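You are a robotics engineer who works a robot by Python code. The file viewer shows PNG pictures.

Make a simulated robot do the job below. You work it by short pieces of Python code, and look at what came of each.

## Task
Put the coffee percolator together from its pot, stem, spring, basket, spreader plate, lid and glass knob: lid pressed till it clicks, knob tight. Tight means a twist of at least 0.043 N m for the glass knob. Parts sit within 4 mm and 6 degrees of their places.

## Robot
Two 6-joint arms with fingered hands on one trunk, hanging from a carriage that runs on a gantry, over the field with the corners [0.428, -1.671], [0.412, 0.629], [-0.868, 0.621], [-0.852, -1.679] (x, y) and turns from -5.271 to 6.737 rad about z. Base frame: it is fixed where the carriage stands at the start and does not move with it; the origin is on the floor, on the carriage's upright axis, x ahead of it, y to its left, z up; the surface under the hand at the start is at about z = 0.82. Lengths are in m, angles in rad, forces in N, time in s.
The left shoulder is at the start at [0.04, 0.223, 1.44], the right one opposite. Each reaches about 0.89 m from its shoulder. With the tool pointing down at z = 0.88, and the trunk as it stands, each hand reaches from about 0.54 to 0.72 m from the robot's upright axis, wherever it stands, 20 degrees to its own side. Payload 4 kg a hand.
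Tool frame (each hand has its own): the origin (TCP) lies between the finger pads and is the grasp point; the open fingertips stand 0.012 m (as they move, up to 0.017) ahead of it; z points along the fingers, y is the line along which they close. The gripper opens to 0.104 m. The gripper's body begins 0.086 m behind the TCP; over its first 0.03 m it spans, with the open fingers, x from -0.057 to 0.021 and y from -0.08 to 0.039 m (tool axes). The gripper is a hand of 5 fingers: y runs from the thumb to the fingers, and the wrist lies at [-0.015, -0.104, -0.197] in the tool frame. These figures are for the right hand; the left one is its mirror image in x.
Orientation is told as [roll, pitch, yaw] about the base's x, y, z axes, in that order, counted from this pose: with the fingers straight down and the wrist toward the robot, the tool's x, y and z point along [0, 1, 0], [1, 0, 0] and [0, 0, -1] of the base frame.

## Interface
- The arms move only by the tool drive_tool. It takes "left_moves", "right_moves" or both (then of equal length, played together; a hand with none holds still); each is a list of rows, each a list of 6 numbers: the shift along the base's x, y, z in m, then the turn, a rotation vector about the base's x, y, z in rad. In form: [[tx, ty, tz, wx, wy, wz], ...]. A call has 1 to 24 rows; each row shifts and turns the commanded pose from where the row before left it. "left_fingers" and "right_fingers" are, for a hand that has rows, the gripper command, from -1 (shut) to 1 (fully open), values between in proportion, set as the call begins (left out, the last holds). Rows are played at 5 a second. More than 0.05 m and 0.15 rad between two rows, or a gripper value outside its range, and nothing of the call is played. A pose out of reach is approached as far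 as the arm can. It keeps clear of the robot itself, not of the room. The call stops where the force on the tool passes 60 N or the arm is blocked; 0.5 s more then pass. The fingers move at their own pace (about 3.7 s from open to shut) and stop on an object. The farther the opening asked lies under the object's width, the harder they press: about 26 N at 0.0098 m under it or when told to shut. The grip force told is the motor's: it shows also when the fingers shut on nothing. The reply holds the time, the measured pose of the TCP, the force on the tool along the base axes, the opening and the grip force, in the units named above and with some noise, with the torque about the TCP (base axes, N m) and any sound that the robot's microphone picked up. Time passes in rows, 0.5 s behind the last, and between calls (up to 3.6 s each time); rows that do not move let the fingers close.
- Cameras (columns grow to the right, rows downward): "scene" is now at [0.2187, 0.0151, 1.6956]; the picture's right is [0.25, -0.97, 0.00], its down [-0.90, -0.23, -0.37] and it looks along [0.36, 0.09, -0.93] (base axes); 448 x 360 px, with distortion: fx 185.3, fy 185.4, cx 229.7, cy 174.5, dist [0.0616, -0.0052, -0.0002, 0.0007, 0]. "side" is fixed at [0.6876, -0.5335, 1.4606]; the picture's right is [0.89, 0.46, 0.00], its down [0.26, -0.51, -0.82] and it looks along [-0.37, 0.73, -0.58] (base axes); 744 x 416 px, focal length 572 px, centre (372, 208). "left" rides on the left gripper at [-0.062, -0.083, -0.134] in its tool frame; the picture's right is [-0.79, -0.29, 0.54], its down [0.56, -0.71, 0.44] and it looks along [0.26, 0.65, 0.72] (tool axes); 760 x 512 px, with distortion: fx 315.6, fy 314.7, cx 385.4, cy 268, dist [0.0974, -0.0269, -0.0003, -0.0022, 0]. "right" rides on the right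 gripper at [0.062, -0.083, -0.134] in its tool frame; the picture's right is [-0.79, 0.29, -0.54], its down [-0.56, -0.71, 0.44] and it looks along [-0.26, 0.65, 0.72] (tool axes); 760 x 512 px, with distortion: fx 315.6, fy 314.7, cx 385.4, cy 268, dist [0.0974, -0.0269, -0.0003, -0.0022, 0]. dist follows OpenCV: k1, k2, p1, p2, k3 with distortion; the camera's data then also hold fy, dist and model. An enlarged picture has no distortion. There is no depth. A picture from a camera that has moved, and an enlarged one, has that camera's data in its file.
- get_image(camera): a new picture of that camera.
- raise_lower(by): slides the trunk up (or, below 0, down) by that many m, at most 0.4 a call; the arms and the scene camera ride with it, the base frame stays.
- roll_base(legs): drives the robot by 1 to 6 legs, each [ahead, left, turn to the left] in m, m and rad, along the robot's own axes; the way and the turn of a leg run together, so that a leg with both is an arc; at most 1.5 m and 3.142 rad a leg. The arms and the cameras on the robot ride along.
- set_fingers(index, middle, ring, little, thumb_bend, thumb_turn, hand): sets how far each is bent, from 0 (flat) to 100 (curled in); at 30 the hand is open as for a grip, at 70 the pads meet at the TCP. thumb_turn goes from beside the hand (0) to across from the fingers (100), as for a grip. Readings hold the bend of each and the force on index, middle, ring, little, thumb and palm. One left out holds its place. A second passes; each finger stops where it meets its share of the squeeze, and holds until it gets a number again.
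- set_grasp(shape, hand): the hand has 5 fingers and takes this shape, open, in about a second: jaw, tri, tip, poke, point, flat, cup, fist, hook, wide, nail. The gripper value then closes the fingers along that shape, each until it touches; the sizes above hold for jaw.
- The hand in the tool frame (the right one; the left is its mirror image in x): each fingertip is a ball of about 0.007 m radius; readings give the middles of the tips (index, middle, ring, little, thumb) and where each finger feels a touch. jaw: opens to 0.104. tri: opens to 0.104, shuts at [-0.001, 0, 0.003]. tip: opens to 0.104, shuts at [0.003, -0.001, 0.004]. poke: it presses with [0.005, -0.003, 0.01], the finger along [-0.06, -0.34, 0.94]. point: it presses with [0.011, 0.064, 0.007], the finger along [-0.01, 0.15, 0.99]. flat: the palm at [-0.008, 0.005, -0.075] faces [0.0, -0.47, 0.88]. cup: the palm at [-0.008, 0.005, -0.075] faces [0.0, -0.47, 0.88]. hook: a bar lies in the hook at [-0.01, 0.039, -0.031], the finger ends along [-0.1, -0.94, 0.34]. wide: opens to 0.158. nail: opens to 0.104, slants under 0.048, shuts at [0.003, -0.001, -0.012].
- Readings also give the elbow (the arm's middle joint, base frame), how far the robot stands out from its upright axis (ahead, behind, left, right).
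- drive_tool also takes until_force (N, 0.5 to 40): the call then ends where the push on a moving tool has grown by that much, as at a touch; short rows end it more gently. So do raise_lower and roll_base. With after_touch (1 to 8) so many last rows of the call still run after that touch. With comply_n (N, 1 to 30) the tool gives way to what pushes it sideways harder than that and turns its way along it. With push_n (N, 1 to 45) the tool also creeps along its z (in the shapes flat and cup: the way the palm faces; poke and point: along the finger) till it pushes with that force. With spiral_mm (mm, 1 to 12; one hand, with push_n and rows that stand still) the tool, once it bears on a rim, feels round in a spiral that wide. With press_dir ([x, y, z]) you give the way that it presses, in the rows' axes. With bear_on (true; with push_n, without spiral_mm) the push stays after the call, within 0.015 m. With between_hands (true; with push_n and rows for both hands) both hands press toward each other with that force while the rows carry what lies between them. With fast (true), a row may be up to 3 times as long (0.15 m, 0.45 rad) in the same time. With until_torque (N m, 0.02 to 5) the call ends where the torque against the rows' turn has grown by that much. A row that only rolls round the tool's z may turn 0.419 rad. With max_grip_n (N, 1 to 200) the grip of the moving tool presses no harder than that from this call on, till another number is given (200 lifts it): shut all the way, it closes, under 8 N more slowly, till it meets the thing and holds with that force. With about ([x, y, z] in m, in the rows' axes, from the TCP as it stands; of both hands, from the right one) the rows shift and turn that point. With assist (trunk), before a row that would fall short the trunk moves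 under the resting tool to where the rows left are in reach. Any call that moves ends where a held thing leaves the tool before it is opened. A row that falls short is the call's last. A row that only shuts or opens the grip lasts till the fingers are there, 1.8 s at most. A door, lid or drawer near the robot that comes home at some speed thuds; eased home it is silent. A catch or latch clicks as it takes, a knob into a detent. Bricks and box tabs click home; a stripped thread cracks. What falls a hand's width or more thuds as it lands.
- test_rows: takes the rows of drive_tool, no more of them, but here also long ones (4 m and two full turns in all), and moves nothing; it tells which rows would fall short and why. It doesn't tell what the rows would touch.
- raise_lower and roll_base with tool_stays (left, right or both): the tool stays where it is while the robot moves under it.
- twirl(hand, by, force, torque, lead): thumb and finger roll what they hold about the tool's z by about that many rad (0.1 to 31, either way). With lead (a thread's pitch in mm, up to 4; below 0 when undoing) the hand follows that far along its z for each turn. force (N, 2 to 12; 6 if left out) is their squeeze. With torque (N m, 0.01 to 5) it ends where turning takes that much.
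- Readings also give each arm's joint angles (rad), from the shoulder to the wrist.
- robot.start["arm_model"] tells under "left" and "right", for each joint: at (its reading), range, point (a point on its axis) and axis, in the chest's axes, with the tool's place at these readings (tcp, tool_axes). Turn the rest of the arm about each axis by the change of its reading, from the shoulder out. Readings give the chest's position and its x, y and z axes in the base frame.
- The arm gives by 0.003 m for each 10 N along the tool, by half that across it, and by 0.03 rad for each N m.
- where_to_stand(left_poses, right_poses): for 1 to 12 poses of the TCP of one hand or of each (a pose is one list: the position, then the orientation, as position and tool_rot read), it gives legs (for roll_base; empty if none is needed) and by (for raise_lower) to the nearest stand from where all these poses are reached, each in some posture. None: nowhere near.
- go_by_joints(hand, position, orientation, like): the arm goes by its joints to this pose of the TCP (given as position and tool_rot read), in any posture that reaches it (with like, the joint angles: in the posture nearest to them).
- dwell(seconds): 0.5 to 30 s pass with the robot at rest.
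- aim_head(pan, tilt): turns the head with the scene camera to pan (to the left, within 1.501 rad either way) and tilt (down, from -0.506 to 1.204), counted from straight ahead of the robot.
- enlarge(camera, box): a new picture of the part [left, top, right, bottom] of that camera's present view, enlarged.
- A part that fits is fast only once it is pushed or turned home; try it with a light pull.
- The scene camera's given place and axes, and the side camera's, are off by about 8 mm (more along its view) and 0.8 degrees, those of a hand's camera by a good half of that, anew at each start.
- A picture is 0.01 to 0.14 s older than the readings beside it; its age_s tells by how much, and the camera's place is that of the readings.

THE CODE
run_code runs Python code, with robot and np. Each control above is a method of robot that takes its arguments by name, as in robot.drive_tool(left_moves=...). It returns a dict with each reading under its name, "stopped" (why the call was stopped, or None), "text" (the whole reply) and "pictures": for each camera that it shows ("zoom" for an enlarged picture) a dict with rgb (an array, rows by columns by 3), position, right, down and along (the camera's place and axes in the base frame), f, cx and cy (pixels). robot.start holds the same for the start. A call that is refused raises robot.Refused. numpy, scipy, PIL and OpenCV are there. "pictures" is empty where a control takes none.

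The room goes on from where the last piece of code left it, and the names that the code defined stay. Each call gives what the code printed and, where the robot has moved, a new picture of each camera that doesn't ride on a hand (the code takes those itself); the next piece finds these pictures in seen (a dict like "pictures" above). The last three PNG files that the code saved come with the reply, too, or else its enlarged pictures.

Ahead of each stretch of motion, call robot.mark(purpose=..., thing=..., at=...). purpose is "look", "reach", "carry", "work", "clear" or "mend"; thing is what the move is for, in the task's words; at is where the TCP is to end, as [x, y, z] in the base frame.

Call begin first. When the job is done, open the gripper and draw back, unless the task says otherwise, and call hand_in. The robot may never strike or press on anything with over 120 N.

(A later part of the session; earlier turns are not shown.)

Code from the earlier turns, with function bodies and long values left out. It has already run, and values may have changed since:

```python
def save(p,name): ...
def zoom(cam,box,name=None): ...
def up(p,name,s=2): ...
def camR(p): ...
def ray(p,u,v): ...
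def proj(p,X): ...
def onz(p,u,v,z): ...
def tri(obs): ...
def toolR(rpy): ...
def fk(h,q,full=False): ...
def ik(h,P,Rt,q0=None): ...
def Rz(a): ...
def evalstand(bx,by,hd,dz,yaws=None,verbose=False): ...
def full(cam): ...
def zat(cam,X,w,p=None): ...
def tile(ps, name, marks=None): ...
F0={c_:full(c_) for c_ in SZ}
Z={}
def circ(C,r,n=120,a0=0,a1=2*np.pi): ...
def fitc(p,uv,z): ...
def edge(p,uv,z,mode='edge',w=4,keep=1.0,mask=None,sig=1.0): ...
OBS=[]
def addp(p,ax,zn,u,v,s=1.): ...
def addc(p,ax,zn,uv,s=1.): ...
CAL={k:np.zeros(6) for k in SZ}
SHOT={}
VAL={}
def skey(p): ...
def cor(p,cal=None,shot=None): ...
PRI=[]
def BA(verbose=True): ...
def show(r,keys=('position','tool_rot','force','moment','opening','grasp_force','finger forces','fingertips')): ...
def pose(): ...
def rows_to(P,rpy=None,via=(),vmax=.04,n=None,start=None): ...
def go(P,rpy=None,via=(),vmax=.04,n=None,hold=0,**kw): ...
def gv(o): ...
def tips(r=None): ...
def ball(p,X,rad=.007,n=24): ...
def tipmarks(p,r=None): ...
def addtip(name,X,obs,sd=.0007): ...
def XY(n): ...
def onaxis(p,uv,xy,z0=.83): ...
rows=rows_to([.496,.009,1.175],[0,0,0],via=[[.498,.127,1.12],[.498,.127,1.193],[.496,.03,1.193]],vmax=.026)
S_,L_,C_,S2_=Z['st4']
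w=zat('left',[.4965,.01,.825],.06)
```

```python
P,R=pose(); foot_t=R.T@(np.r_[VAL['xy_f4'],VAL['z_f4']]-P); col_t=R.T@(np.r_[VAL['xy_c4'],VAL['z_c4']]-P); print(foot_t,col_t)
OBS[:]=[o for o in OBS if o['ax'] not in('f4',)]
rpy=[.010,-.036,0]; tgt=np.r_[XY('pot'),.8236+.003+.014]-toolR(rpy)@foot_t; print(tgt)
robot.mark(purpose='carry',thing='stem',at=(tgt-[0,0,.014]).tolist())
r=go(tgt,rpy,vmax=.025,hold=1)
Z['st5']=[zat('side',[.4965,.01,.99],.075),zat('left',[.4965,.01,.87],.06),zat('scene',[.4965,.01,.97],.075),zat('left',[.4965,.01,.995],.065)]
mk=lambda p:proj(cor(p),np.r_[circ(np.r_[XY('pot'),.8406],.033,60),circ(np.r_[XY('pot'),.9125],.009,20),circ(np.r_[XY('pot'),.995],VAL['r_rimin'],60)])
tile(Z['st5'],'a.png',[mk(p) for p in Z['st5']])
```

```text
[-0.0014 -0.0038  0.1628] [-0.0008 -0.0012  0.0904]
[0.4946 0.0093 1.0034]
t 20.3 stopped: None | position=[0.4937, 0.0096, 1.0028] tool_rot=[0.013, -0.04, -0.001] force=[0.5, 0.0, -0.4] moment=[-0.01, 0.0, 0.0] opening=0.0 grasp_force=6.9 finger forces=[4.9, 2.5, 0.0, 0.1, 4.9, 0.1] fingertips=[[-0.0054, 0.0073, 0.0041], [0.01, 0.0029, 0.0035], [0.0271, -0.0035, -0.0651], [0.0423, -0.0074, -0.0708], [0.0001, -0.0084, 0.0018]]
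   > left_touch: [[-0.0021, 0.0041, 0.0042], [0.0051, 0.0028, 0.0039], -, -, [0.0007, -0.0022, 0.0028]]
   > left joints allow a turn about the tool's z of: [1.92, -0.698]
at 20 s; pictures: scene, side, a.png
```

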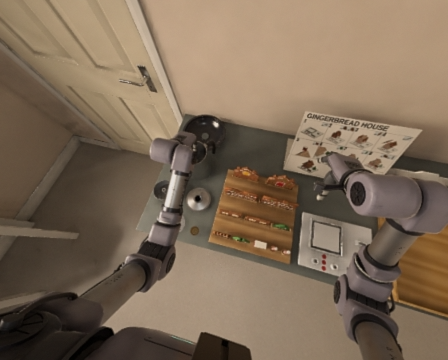

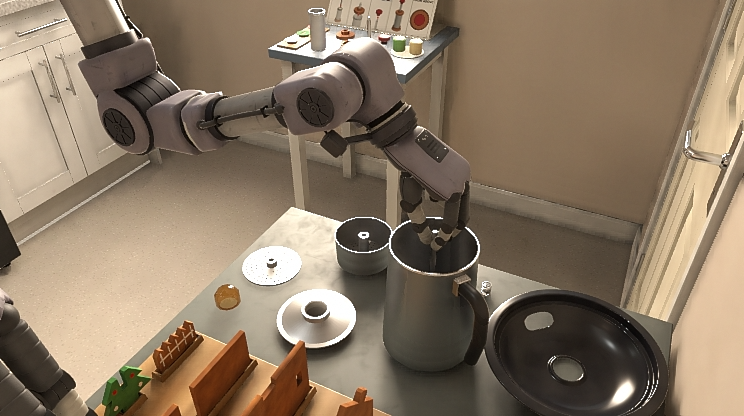

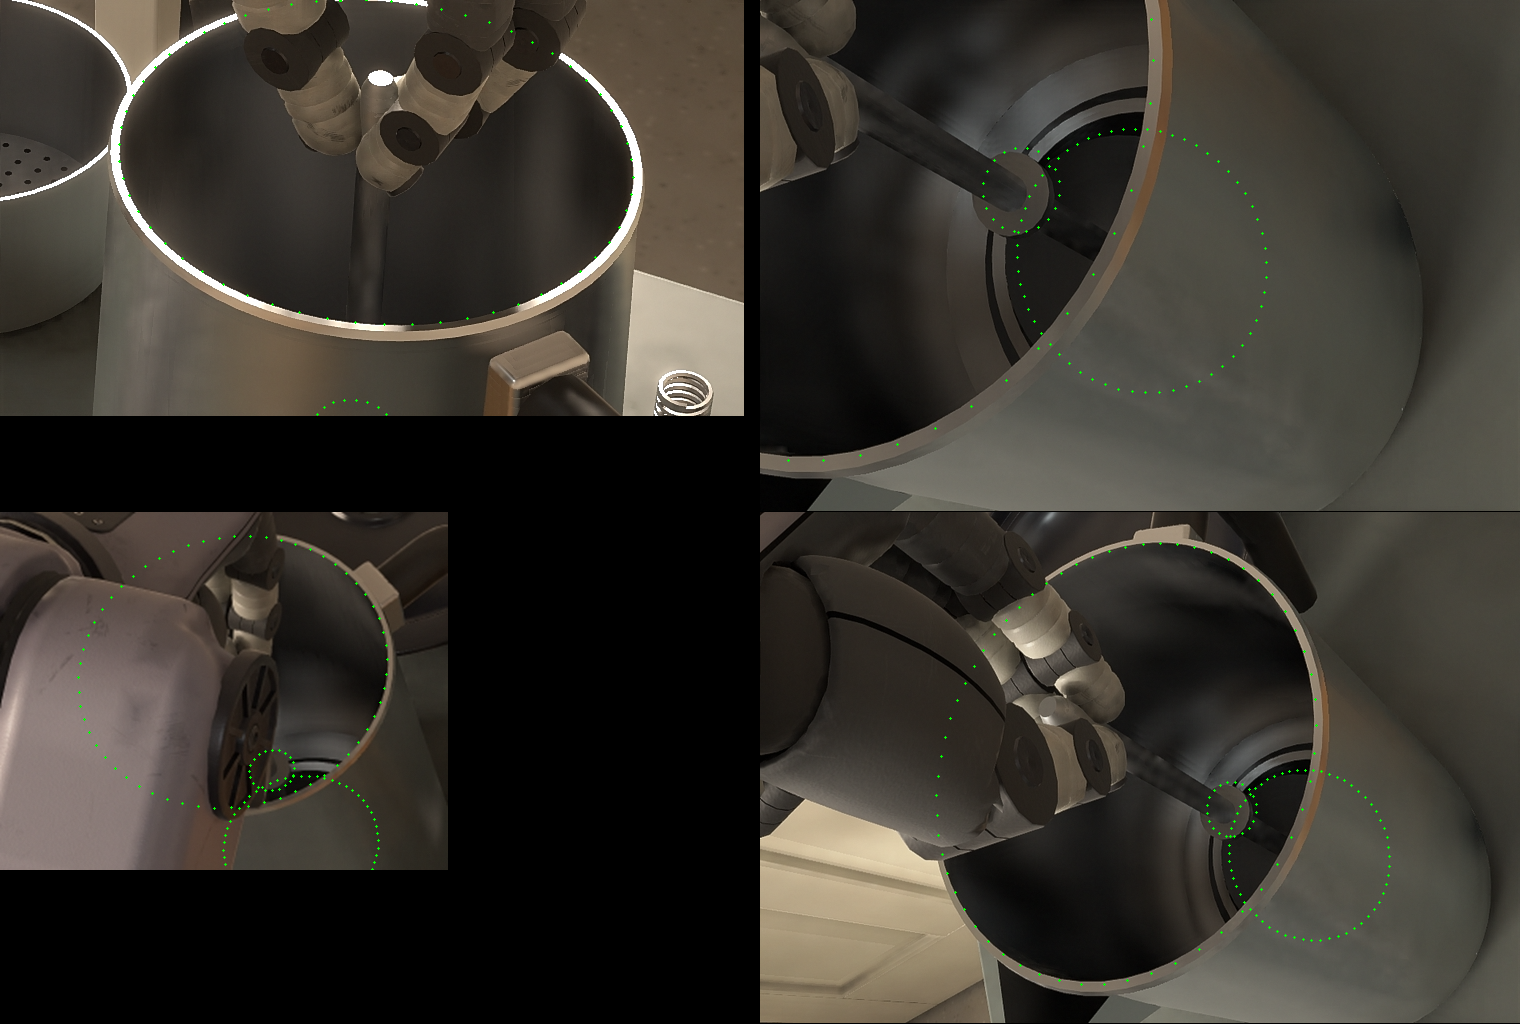

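```python
S_,L_,C_,L2_=Z['st5']
addc(L2_,'pot','rim',edge(L2_,[(400,31),(554,215),(330,472),(190,370),(500,365),(500,75)],.995,'out',3)); OBS[-1]['r']='r_rimin'
BA(False); print(XY('pot'),VAL['z_rim'])
top,e_=tri([(cor(S_),380.5,78),(cor(L2_),288,197)]); print('top',top,e_)
print('collar',onz(cor(L_),249.5,193,top[2]-.1032))
def bright(p,g=.45):
    q=dict(p); q['rgb']=(255*(np.asarray(p['rgb'])/255.)**g).astype(np.uint8); return q
col=onz(cor(L_),249.5,193,top[2]-.1032); ft=top+(col-top)*.1745/.1032; print('foot',ft)
P,R=pose(); print('pred',P+R@foot_t,P+R@col_t)
ln=np.array([top+(col-top)*t for t in np.linspace(0,1,15)])
tile([bright(S_),bright(L_)],'a.png',[proj(cor(S_),ln),proj(cor(L_),np.r_[ln,circ(ft,.033,40)])])
```

```text
bad: [(55, 'scene', 'stemtop', array([ 0.3, -3.5]))]
[0.4968 0.0095] 0.9951447814186402
top [0.4964 0.0106 1.0147] [0.0002, 0.0002]
collar [0.4969 0.0123 0.9115]
foot [0.4972 0.0134 0.8402]
pred [0.4964 0.0103 0.84  ] [0.4962 0.0099 0.9124]
at 20 s; pictures: a.png
```

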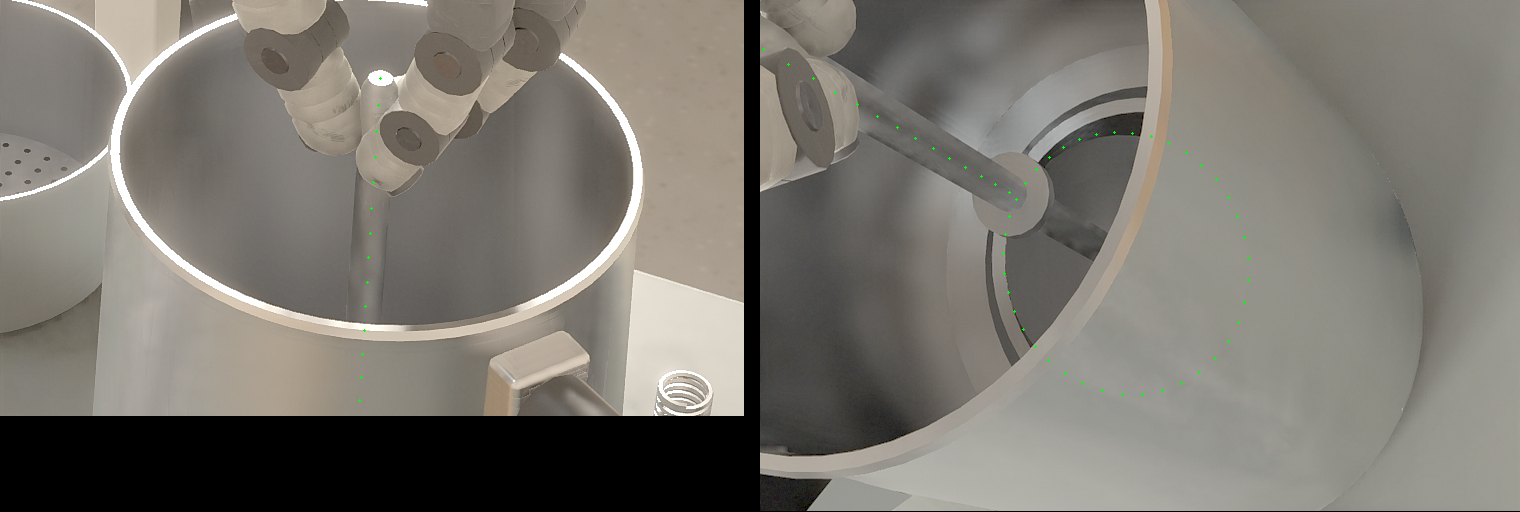

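```python
rows=[[.0002,-.0006,-.001,-.008,0,0],[.0001,-.0005,-.001,-.008,0,0]]+[[0,0,-.0025,0,0,0]]*7
r=show(robot.drive_tool(left_moves=rows,until_force=2.0))
Z['st6']=[zat('side',[.4965,.01,.99],.05),zat('left',[.4965,.01,.86],.05),zat('left',[.4965,.01,.995],.065)]
mk=lambda p:proj(cor(p),np.r_[circ(np.r_[XY('pot'),.826],.033,60),circ(np.r_[XY('pot'),.897],.009,20),circ(np.r_[XY('pot'),.995],VAL['r_rimin'],60),[np.r_[XY('pot'),1.0]]])
tile([bright(p) for p in Z['st6']],'a.png',[mk(p) for p in Z['st6']])
```

```text
t 22.6 stopped: stopped in row 9 (left hand): the force on the tool changed by as much as was asked; the commanded pose now lies on the row's line, as far along as the tool got | position=[0.4952, 0.0072, 0.9894] tool_rot=[-0.005, -0.033, -0.002] force=[-0.8, -0.2, 0.1] moment=[0.02, -0.01, 0.0] opening=0.0 grasp_force=7.3 finger forces=[5.7, 2.9, 0.0, 0.1, 5.7, 0.1] fingertips=[[-0.0054, 0.0073, 0.0041], [0.0086, 0.0037, 0.0032], [0.0271, -0.0035, -0.0651], [0.0423, -0.0074, -0.0708], [0.0001, -0.0084, 0.0018]]
   > left_touch: [[-0.0017, 0.0037, 0.0046], [0.0051, 0.0017, 0.0035], -, -, [-0.0003, -0.0018, 0.003]]
   > left joints allow a turn about the tool's z of: [2.618, -0.873]
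   > stopped in row 9 (left hand): the force on the tool changed by as much as was asked; the commanded pose now lies on the row's line, as far along as the tool got
at 23 s; pictures: scene, side, a.png
```

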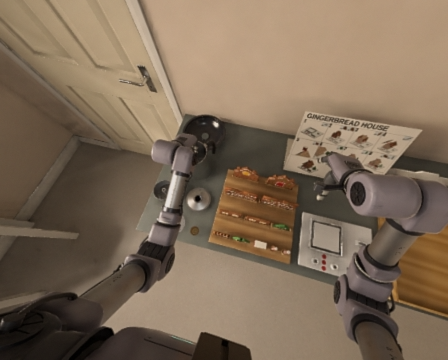

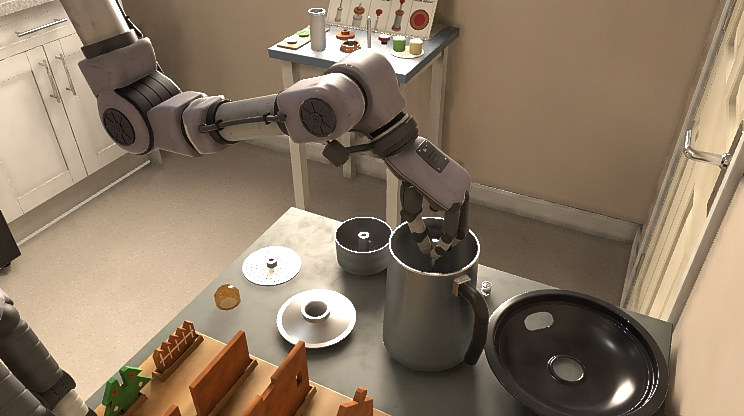

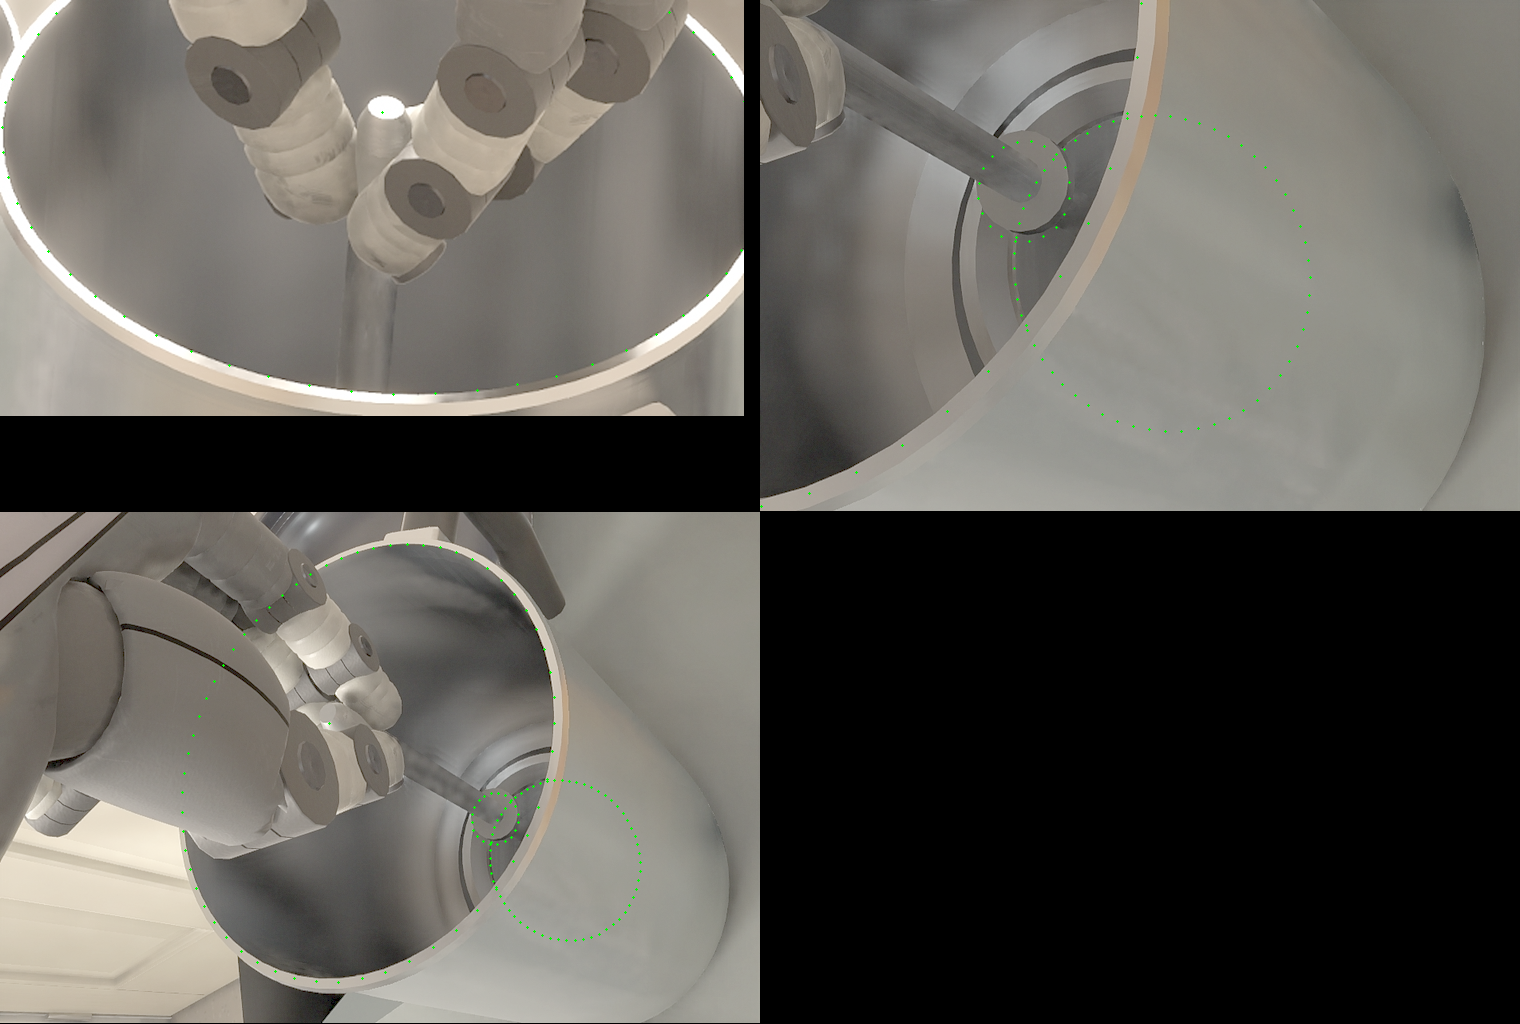

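```python
print('dish rim',onaxis(F0['left'],[(523,225),(680,121),(630,297),(560,158)],XY('dish'),.84), onaxis(F0['side'],[(487,335),(560,290),(668,380)],XY('dish'),.84))
robot.mark(purpose='clear',thing='stem',at=[.495,.008,1.03])
r=show(robot.drive_tool(left_moves=[[0]*6],left_fingers=gv(.03)))
robot.mark(purpose='reach',thing='spring',at=[.545,.1345,.8355])
r=go([.545,.1345,.872],[0,0,-.6],via=[[.495,.007,1.02],[.497,.012,1.05],[.545,.135,1.05],[.545,.135,.95]],vmax=.03,hold=1)
Z['sp1']=[zat('side',[.545,.135,.85],.05),zat('left',[.545,.135,.845],.03),zat('side',[.4965,.01,1.],.03),full('left')]
mk=lambda p:proj(cor(p),np.r_[circ(np.r_[XY('spring'),VAL['z_sprtop']],.0073,20),[np.r_[XY('pot'),1.0]]])
tile(Z['sp1'],'a.png',[mk(p) for p in Z['sp1']])
```

```text
dish rim (array([0.8608, 0.1178]), np.float64(0.002781179059776831)) (array([0.8626, 0.1146]), np.float64(0.001191377465486615))
t 24.3 stopped: None | position=[0.4952, 0.0072, 0.9895] tool_rot=[-0.005, -0.033, -0.002] force=[0.7, 0.6, -0.3] moment=[0.01, 0.02, 0.0] opening=0.0303 grasp_force=0.1 finger forces=[0.1, 0.0, 0.1, 0.0, 0.1, 0.1] fingertips=[[-0.0079, 0.0223, 0.0043], [0.01, 0.0222, 0.0038], [0.026, -0.007, -0.0562], [0.0415, -0.009, -0.0613], [0.0, -0.0232, 0.0023]]
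   > left_mean force: [-0.08, 0.14, 0.18]
   > right_mean force: [0.04, -0.06, -0.15]
   > left joints allow a turn about the tool's z of: [2.618, -0.873]
t 28.0 stopped: None | position=[0.5448, 0.135, 0.8744] tool_rot=[-0.005, -0.008, -0.595] force=[0.8, -0.3, 0.0] moment=[0.0, 0.04, 0.04] opening=0.0308 grasp_force=0.1 finger forces=[0.0, 0.0, 0.0, 0.1, 0.0, 0.0] fingertips=[[-0.0079, 0.0223, 0.0043], [0.01, 0.0222, 0.0038], [0.026, -0.007, -0.0562], [0.0419, -0.0103, -0.0619], [0.0, -0.0232, 0.0023]]
   > left joints allow a turn about the tool's z of: [0.0, -1.92]
at 28 s; pictures: scene, side, a.png
```

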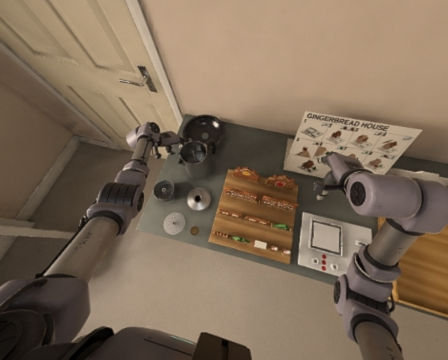

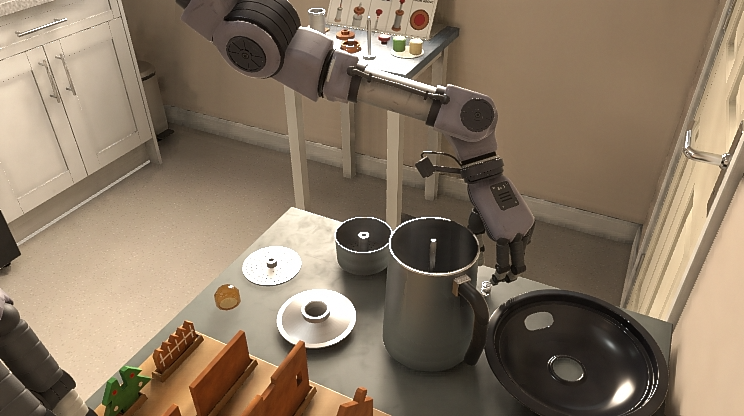

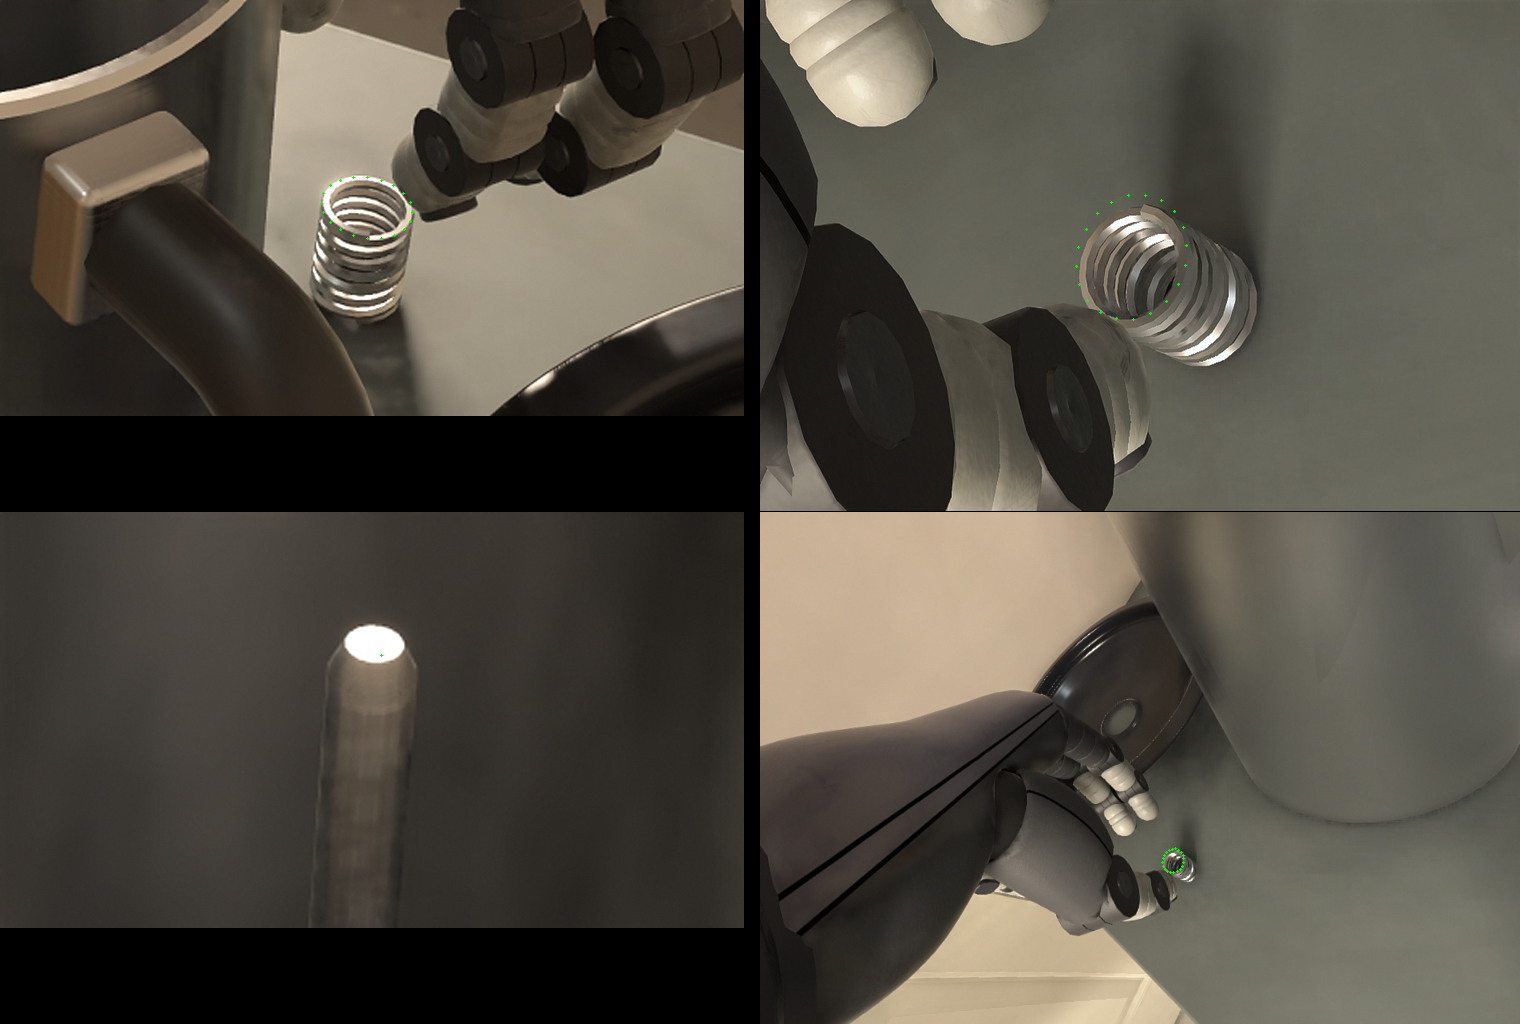

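```python
addp(Z['sp1'][1],'spring','sprtop',374,268,2)
BA(False); print(XY('spring'),VAL['z_sprtop'],VAL['z_table'],SHOT[skey(Z['sp1'][1])],CAL['left'])
kz=[zat('side',[.57,.12,.89],.075),zat('scene',[.56,.125,.89],.07),zat('left',[.57,.12,.89],.05),zat('right',[.57,.12,.89],.07) if 0<proj(full('right'),[.57,.12,.89])[0,0] else full('right')]
P,R=pose()
g_=np.array([[.01,y,z] for y in (.04,.05,.06) for z in (-.01,-.02,-.03,-.04)])@R.T+P
tile([bright(p,.7) for p in kz],'a.png',[proj(cor(p),np.r_[g_,circ(np.r_[XY('dish'),.862],.116,200)]) for p in kz])
```

```text
bad: [(55, 'scene', 'stemtop', array([ 0.2, -3.4]))]
[0.5452 0.136 ] 0.8387344342673629 0.8189107474803702 [-0.0001 -0.0004  0.0001  0.0012 -0.0003 -0.    ] [ 0.0022 -0.0016 -0.0041 -0.0008 -0.0047 -0.0022]
at 28 s; pictures: a.png
```

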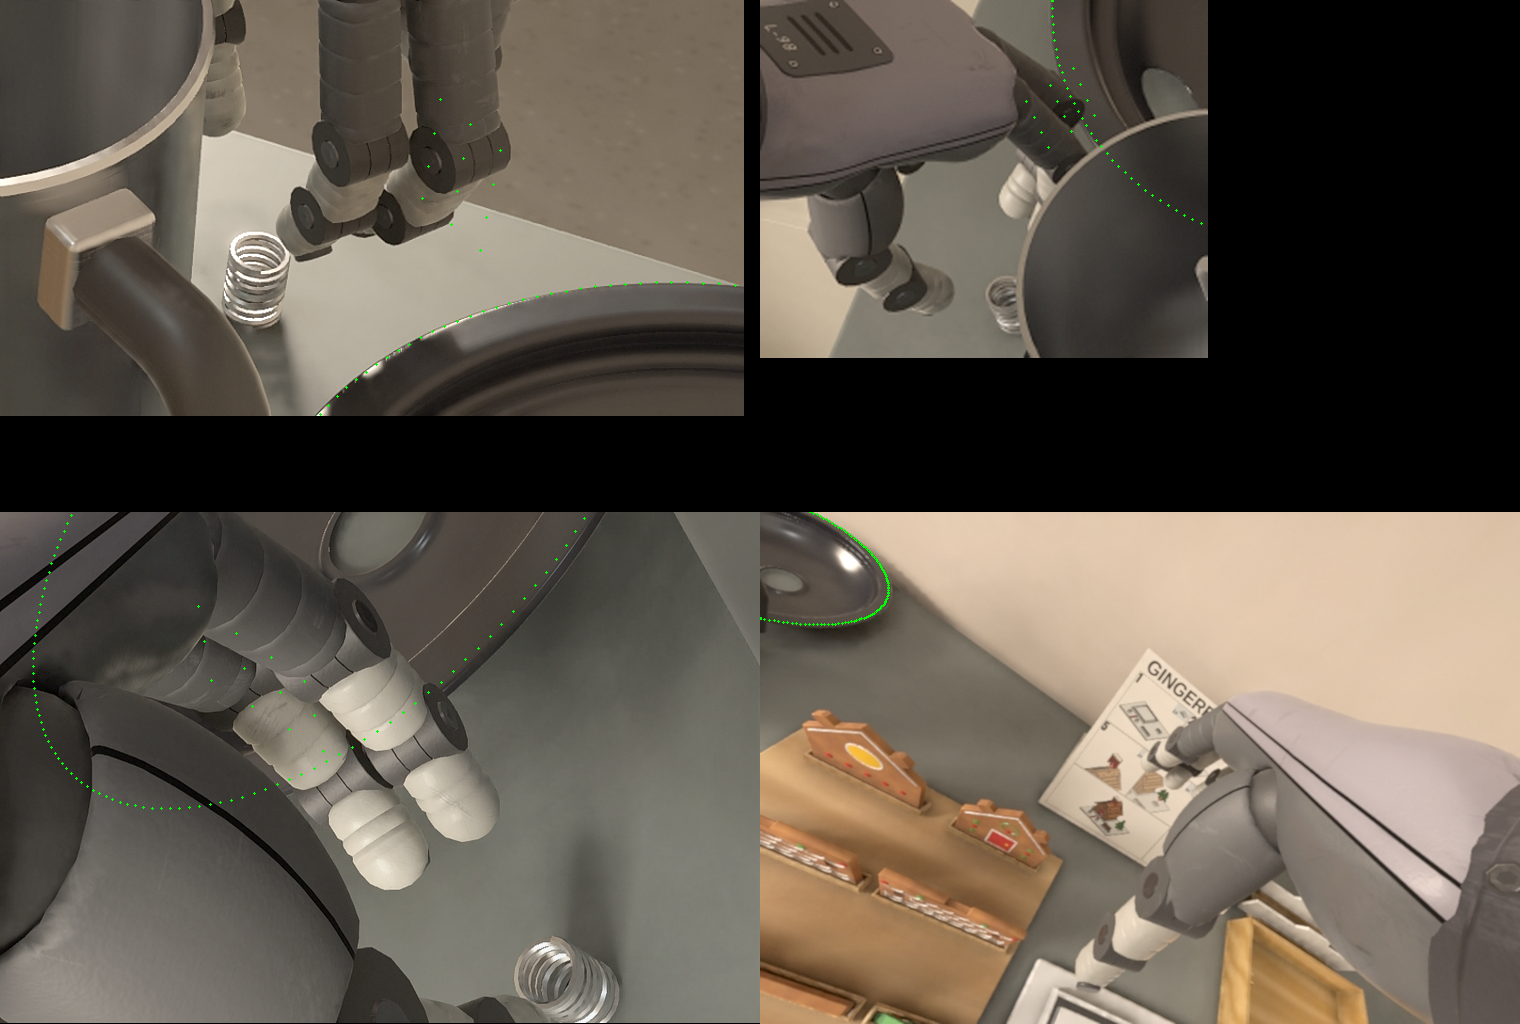

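```python
rpy=[0,0,-.27]; tgt=np.r_[XY('spring'),.8315]-toolR(rpy)@[.001,0.0,.0035]; print(tgt)
robot.mark(purpose='reach',thing='spring',at=tgt.tolist())
rows=np.array(rows_to(tgt,rpy,n=7)); w_=rows[:,3:].sum(0); rows[:,3:]=np.outer([.15,.3,.3,.2,.05,0,0],w_)
t=robot.test_rows(left_moves=rows.tolist())['text']; print(t)
if t.startswith('every row'):
    r=show(robot.drive_tool(left_moves=rows.tolist(),left_fingers=gv(.024),until_force=3))
    Z['sp2']=[zat('side',[.555,.13,.845],.05),zat('left',[.545,.136,.835],.03)]
    mk=lambda p:proj(cor(p),np.r_[circ(np.r_[XY('spring'),VAL['z_sprtop']],.0073,20)])
    tile([bright(p,.7) for p in Z['sp2']],'a.png',[mk(p) for p in Z['sp2']])
```

```text
[0.5449 0.135  0.835 ]
every row is in reach
left fingertips at the last pose, as now bent (base frame): [[0.563, 0.121, 0.829], [0.568, 0.139, 0.829], [0.545, 0.162, 0.889], [0.546, 0.178, 0.896], [0.522, 0.141, 0.83]]
t 30.3 stopped: None | position=[0.5458, 0.1348, 0.8321] tool_rot=[0.004, 0.003, -0.273] force=[0.0, -0.6, -0.6] moment=[0.02, 0.03, -0.04] opening=0.0237 grasp_force=0.0 finger forces=[0.0, 0.0, 0.1, 0.0, 0.0, 0.0] fingertips=[[-0.0072, 0.0196, 0.0037], [0.0092, 0.0186, 0.0041], [0.026, -0.007, -0.0562], [0.0419, -0.0103, -0.0619], [0.0003, -0.0199, 0.0029]]
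   > left joints allow a turn about the tool's z of: [0.0, -1.396]
at 30 s; pictures: scene, side, a.png
```

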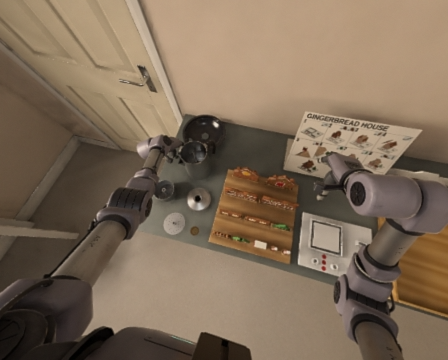

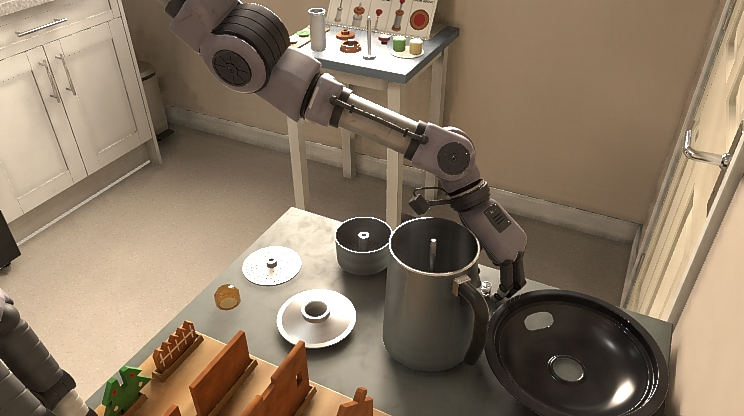

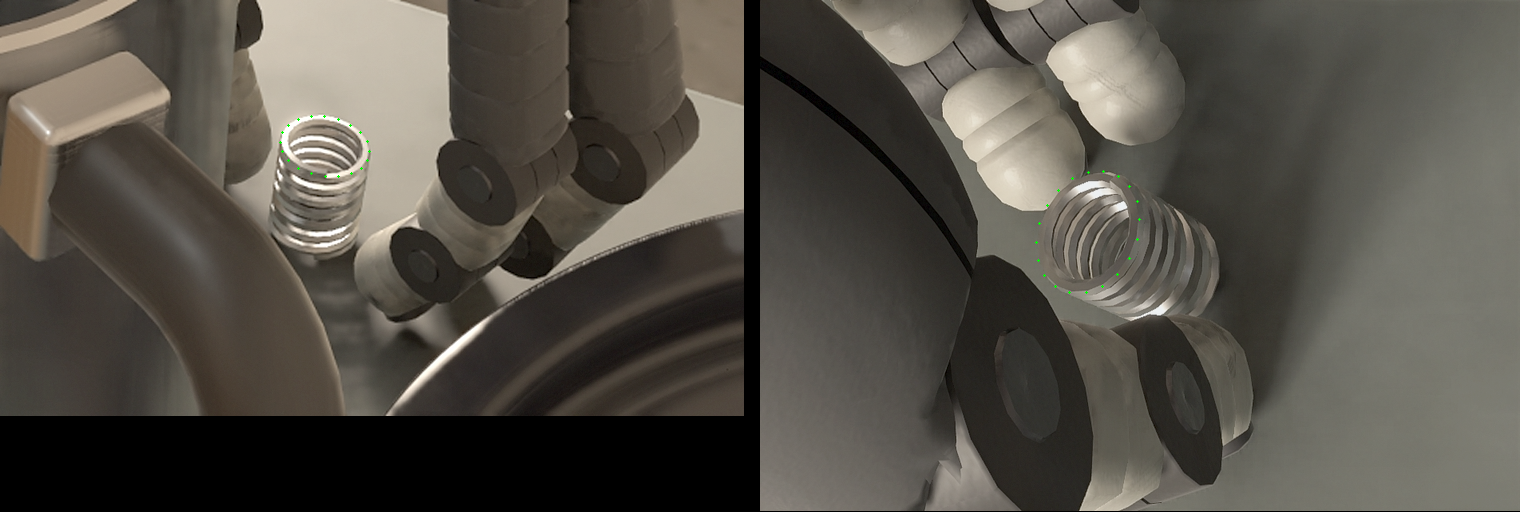

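```python
r=show(robot.drive_tool(left_moves=[[0]*6],left_fingers=-1,max_grip_n=5))
Z['sp3']=[zat('side',[.545,.136,.835],.03),zat('left',[.545,.136,.835],.03)]
tile([bright(p,.7) for p in Z['sp3']],'a.png',[mk(p) for p in Z['sp3']])
```

```text
t 31.8 stopped: None | position=[0.5454, 0.1353, 0.8338] tool_rot=[0.004, 0.005, -0.273] force=[-0.3, -0.3, 1.3] moment=[0.0, 0.03, -0.03] opening=0.0047 grasp_force=4.2 finger forces=[3.5, 3.1, 0.0, 0.0, 6.1, 0.1] fingertips=[[-0.0048, 0.0113, 0.0052], [0.01, 0.0095, 0.0058], [0.0259, -0.0069, -0.0612], [0.0423, -0.0102, -0.0663], [0.0002, -0.0121, 0.0031]]
   > left_mean force: [0.2, -0.23, 0.1]
   > left_touch: [[-0.003, 0.0066, 0.0048], [0.0061, 0.0063, 0.0038], -, -, [0.0011, -0.007, 0.0032]]
   > right_mean force: [-0.09, -0.11, -0.15]
   > left joints allow a turn about the tool's z of: [0.0, -1.396]
at 32 s; pictures: scene, side, a.png
```

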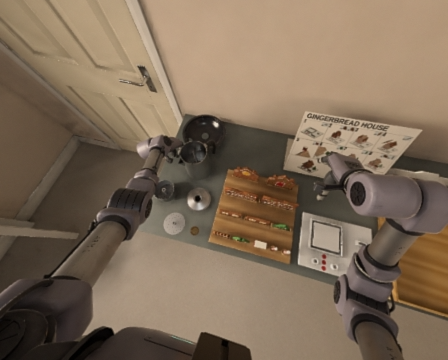

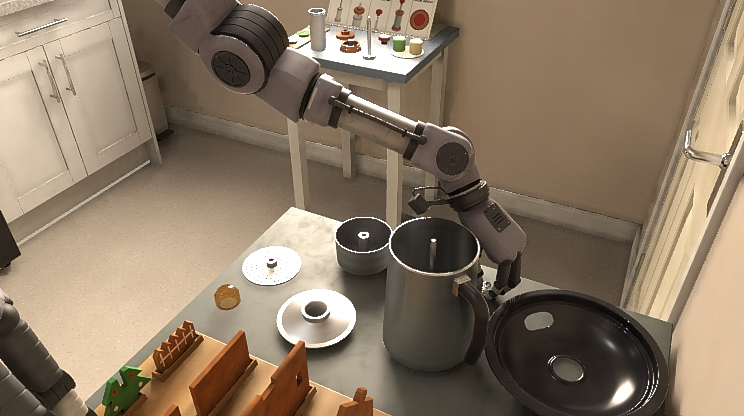

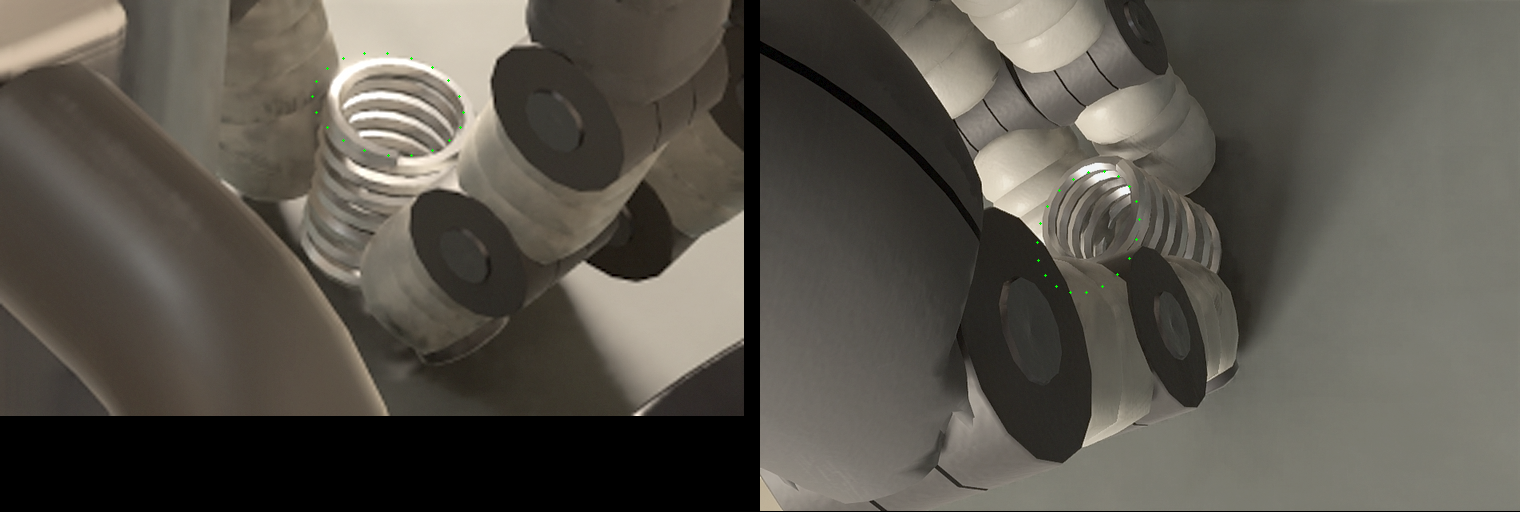

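```python
robot.mark(purpose='carry',thing='spring',at=[.496,.009,.98])
r=go([.4955,.0085,1.028],[0,-.07,0.05],via=[[.545,.136,.95],[.545,.135,1.05],[.497,.012,1.05]],vmax=.03,hold=1)
Z['sp4']=[zat('side',[.4965,.01,1.017],.035),zat('left',[.4965,.01,1.017],.03),zat('scene',[.4965,.01,1.017],.035),zat('left',[.4965,.01,.995],.065)]
tile([bright(p,.7) for p in Z['sp4']],'a.png')
```

```text
t 35.7 stopped: None | position=[0.4943, 0.0085, 1.0261] tool_rot=[0.0, -0.074, 0.05] force=[-0.7, -0.6, 0.7] moment=[-0.03, 0.02, 0.02] opening=0.0031 grasp_force=4.9 finger forces=[3.3, 3.0, 0.1, 0.0, 5.8, 0.0] fingertips=[[-0.0048, 0.0113, 0.0052], [0.01, 0.0095, 0.0058], [0.0273, -0.0046, -0.0641], [0.0435, -0.0074, -0.0694], [0.0002, -0.0121, 0.0031]]
   > left_touch: [[-0.0026, 0.0071, 0.0051], [0.0064, 0.0057, 0.0056], -, -, [0.0011, -0.0064, 0.0043]]
   > left joints allow a turn about the tool's z of: [1.92, -0.524]
at 36 s; pictures: scene, side, a.png
```

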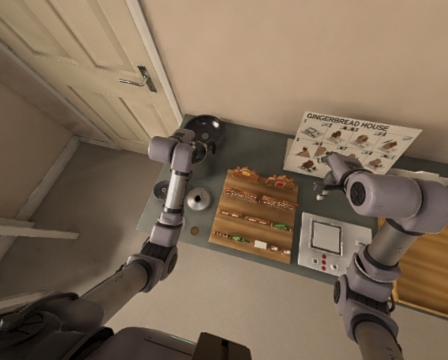

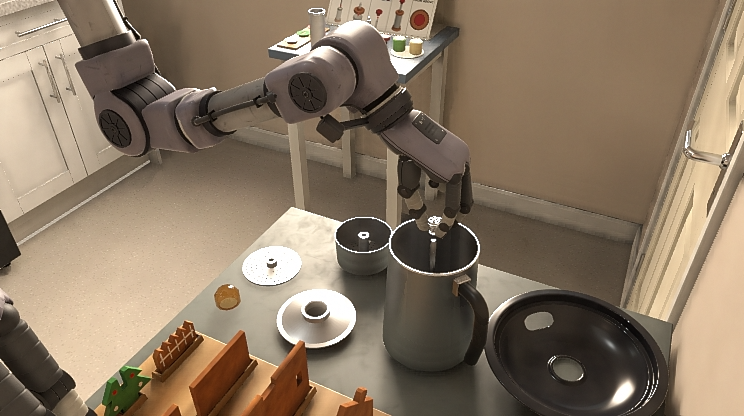

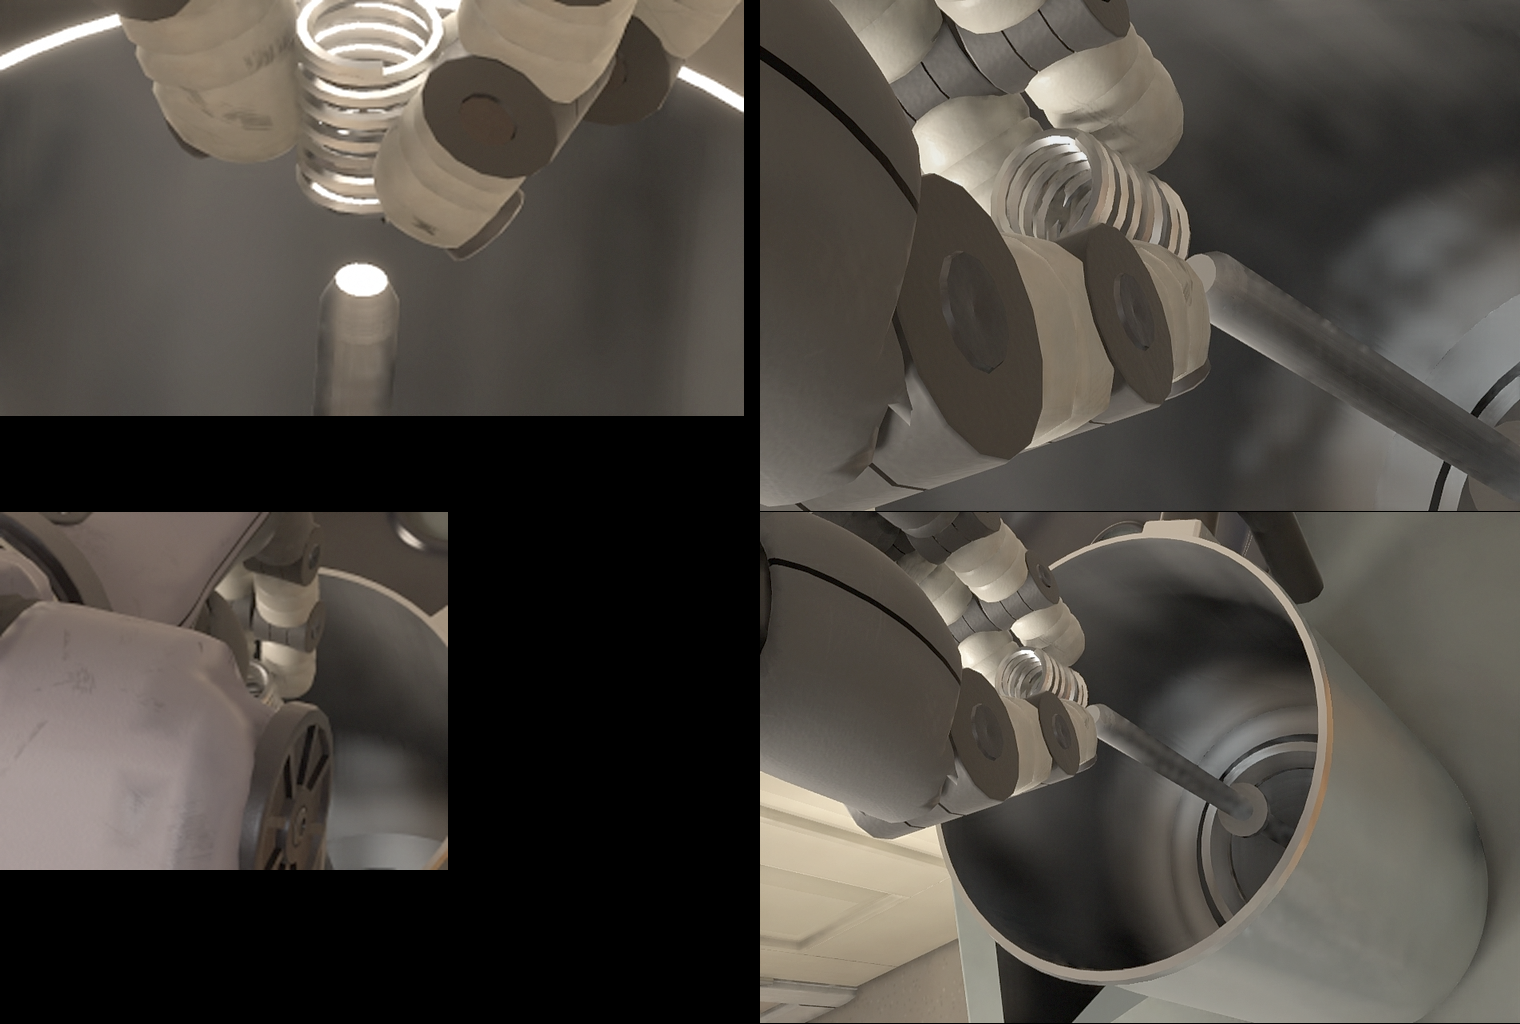

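```python
S_,L_,C_,L2_=Z['sp4']
addc(L2_,'pot','rim',edge(L2_,[(400,26),(558,205),(340,458),(192,350),(500,365),(500,72)],.995,'out',3)); OBS[-1]['r']='r_rimin'
VAL['z_top']=1.001; VAL['z_col']=.898
addp(S_,'stemin','top',361,279.5,1.5);addp(Z['sp1'][2],'stemin','top',374.5,131.5,1.5);addp(L_,'stemin','top',439.5,272,1.5);addp(L2_,'stemin','col',482,297.5,1.5)
PRI.append(lambda cal,v:((v['z_top']-v['z_col'])-(v['z_stemtop']-v['z_collar']))/.0003)
BA(False); print(XY('pot'),XY('stemin'),VAL['z_top'],VAL['z_col'])
print('stem tip',tri([(cor(S_),361,279.5),(cor(L_),439.5,272)]))
st=tri([(cor(S_),370,28),(cor(L_),287.5,191)]);print('spring top',st)
sb=tri([(cor(S_),364,166),(cor(L_),380,230)]);print('spring bottom',sb)
tile([bright(S_,.7),bright(L_,.7)],'a.png',[proj(cor(p),np.r_[circ(st[0],.0073,30),circ(sb[0],.0073,30)]) for p in (S_,L_)])
```

```text
bad: [(55, 'scene', 'stemtop', array([ 0.2, -3.4]))]
[0.4971 0.0097] [0.4969 0.0082] 1.002247616784186 0.8989455842352536
stem tip (array([0.4968, 0.0081, 1.0023]), [0.0001, 0.0001])
spring top (array([0.4956, 0.0087, 1.0332]), [0.0002, 0.0002])
spring bottom (array([0.4964, 0.0073, 1.0171]), [0.0003, 0.0003])
at 36 s; pictures: a.png
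```

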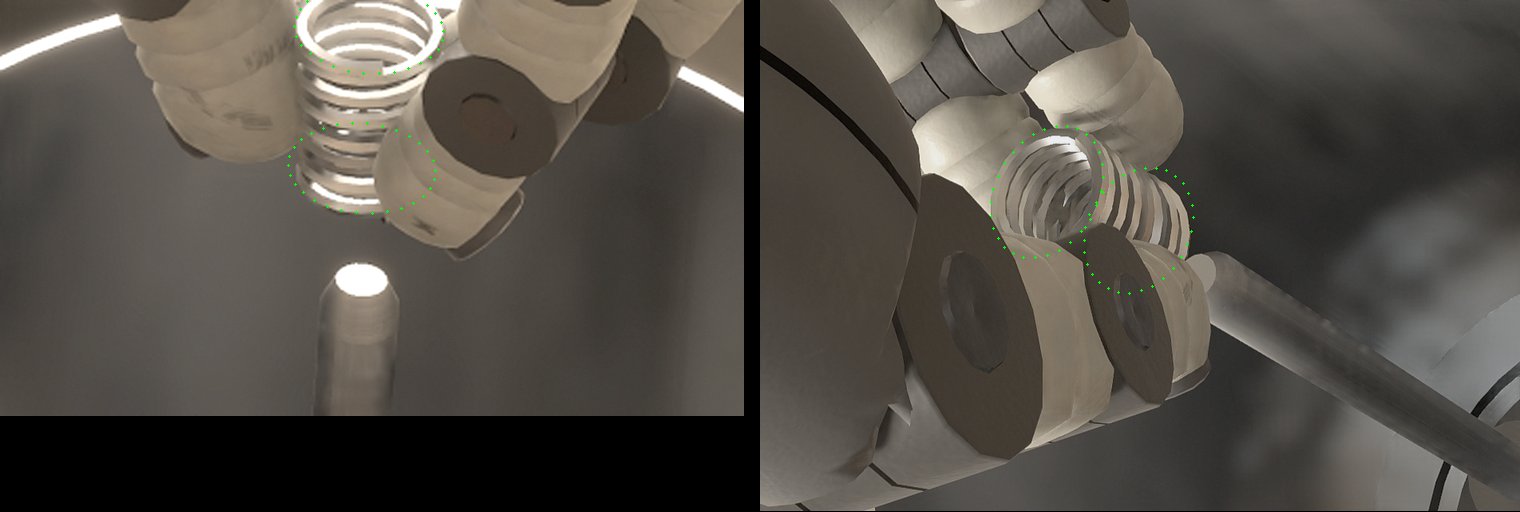

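```python
robot.mark(purpose='carry',thing='spring',at=[.495,.0086,.978])
rows=[[.0007,.0001,-.004,.005,.01,0]]+[[0,0,-.0049,0,0,0]]*9
r=show(robot.drive_tool(left_moves=rows,until_force=2.5))
Z['sp5']=[zat('side',[.4965,.01,.99],.075),zat('left',[.4965,.01,.985],.03),zat('scene',[.4965,.01,1.0],.08),zat('left',[.4965,.01,.995],.065)]
tile([bright(p,.7) for p in Z['sp5']],'a.png')
```

```text
t 38.1 stopped: None | position=[0.495, 0.0093, 0.9783] tool_rot=[0.007, -0.06, 0.049] force=[0.2, 0.3, 0.2] moment=[0.02, 0.0, -0.03] opening=0.0045 grasp_force=4.8 finger forces=[3.7, 2.8, 0.1, 0.0, 5.9, 0.0] fingertips=[[-0.0048, 0.0113, 0.0052], [0.0093, 0.0093, 0.0044], [0.0273, -0.0046, -0.0641], [0.0435, -0.0074, -0.0694], [-0.0013, -0.0122, 0.0036]]
   > left_touch: [[-0.0028, 0.0068, 0.0044], [0.0057, 0.0064, 0.0041], -, -, [0.0, -0.0071, 0.0031]]
   > left joints allow a turn about the tool's z of: [2.793, -0.698]
at 38 s; pictures: scene, side, a.png
```

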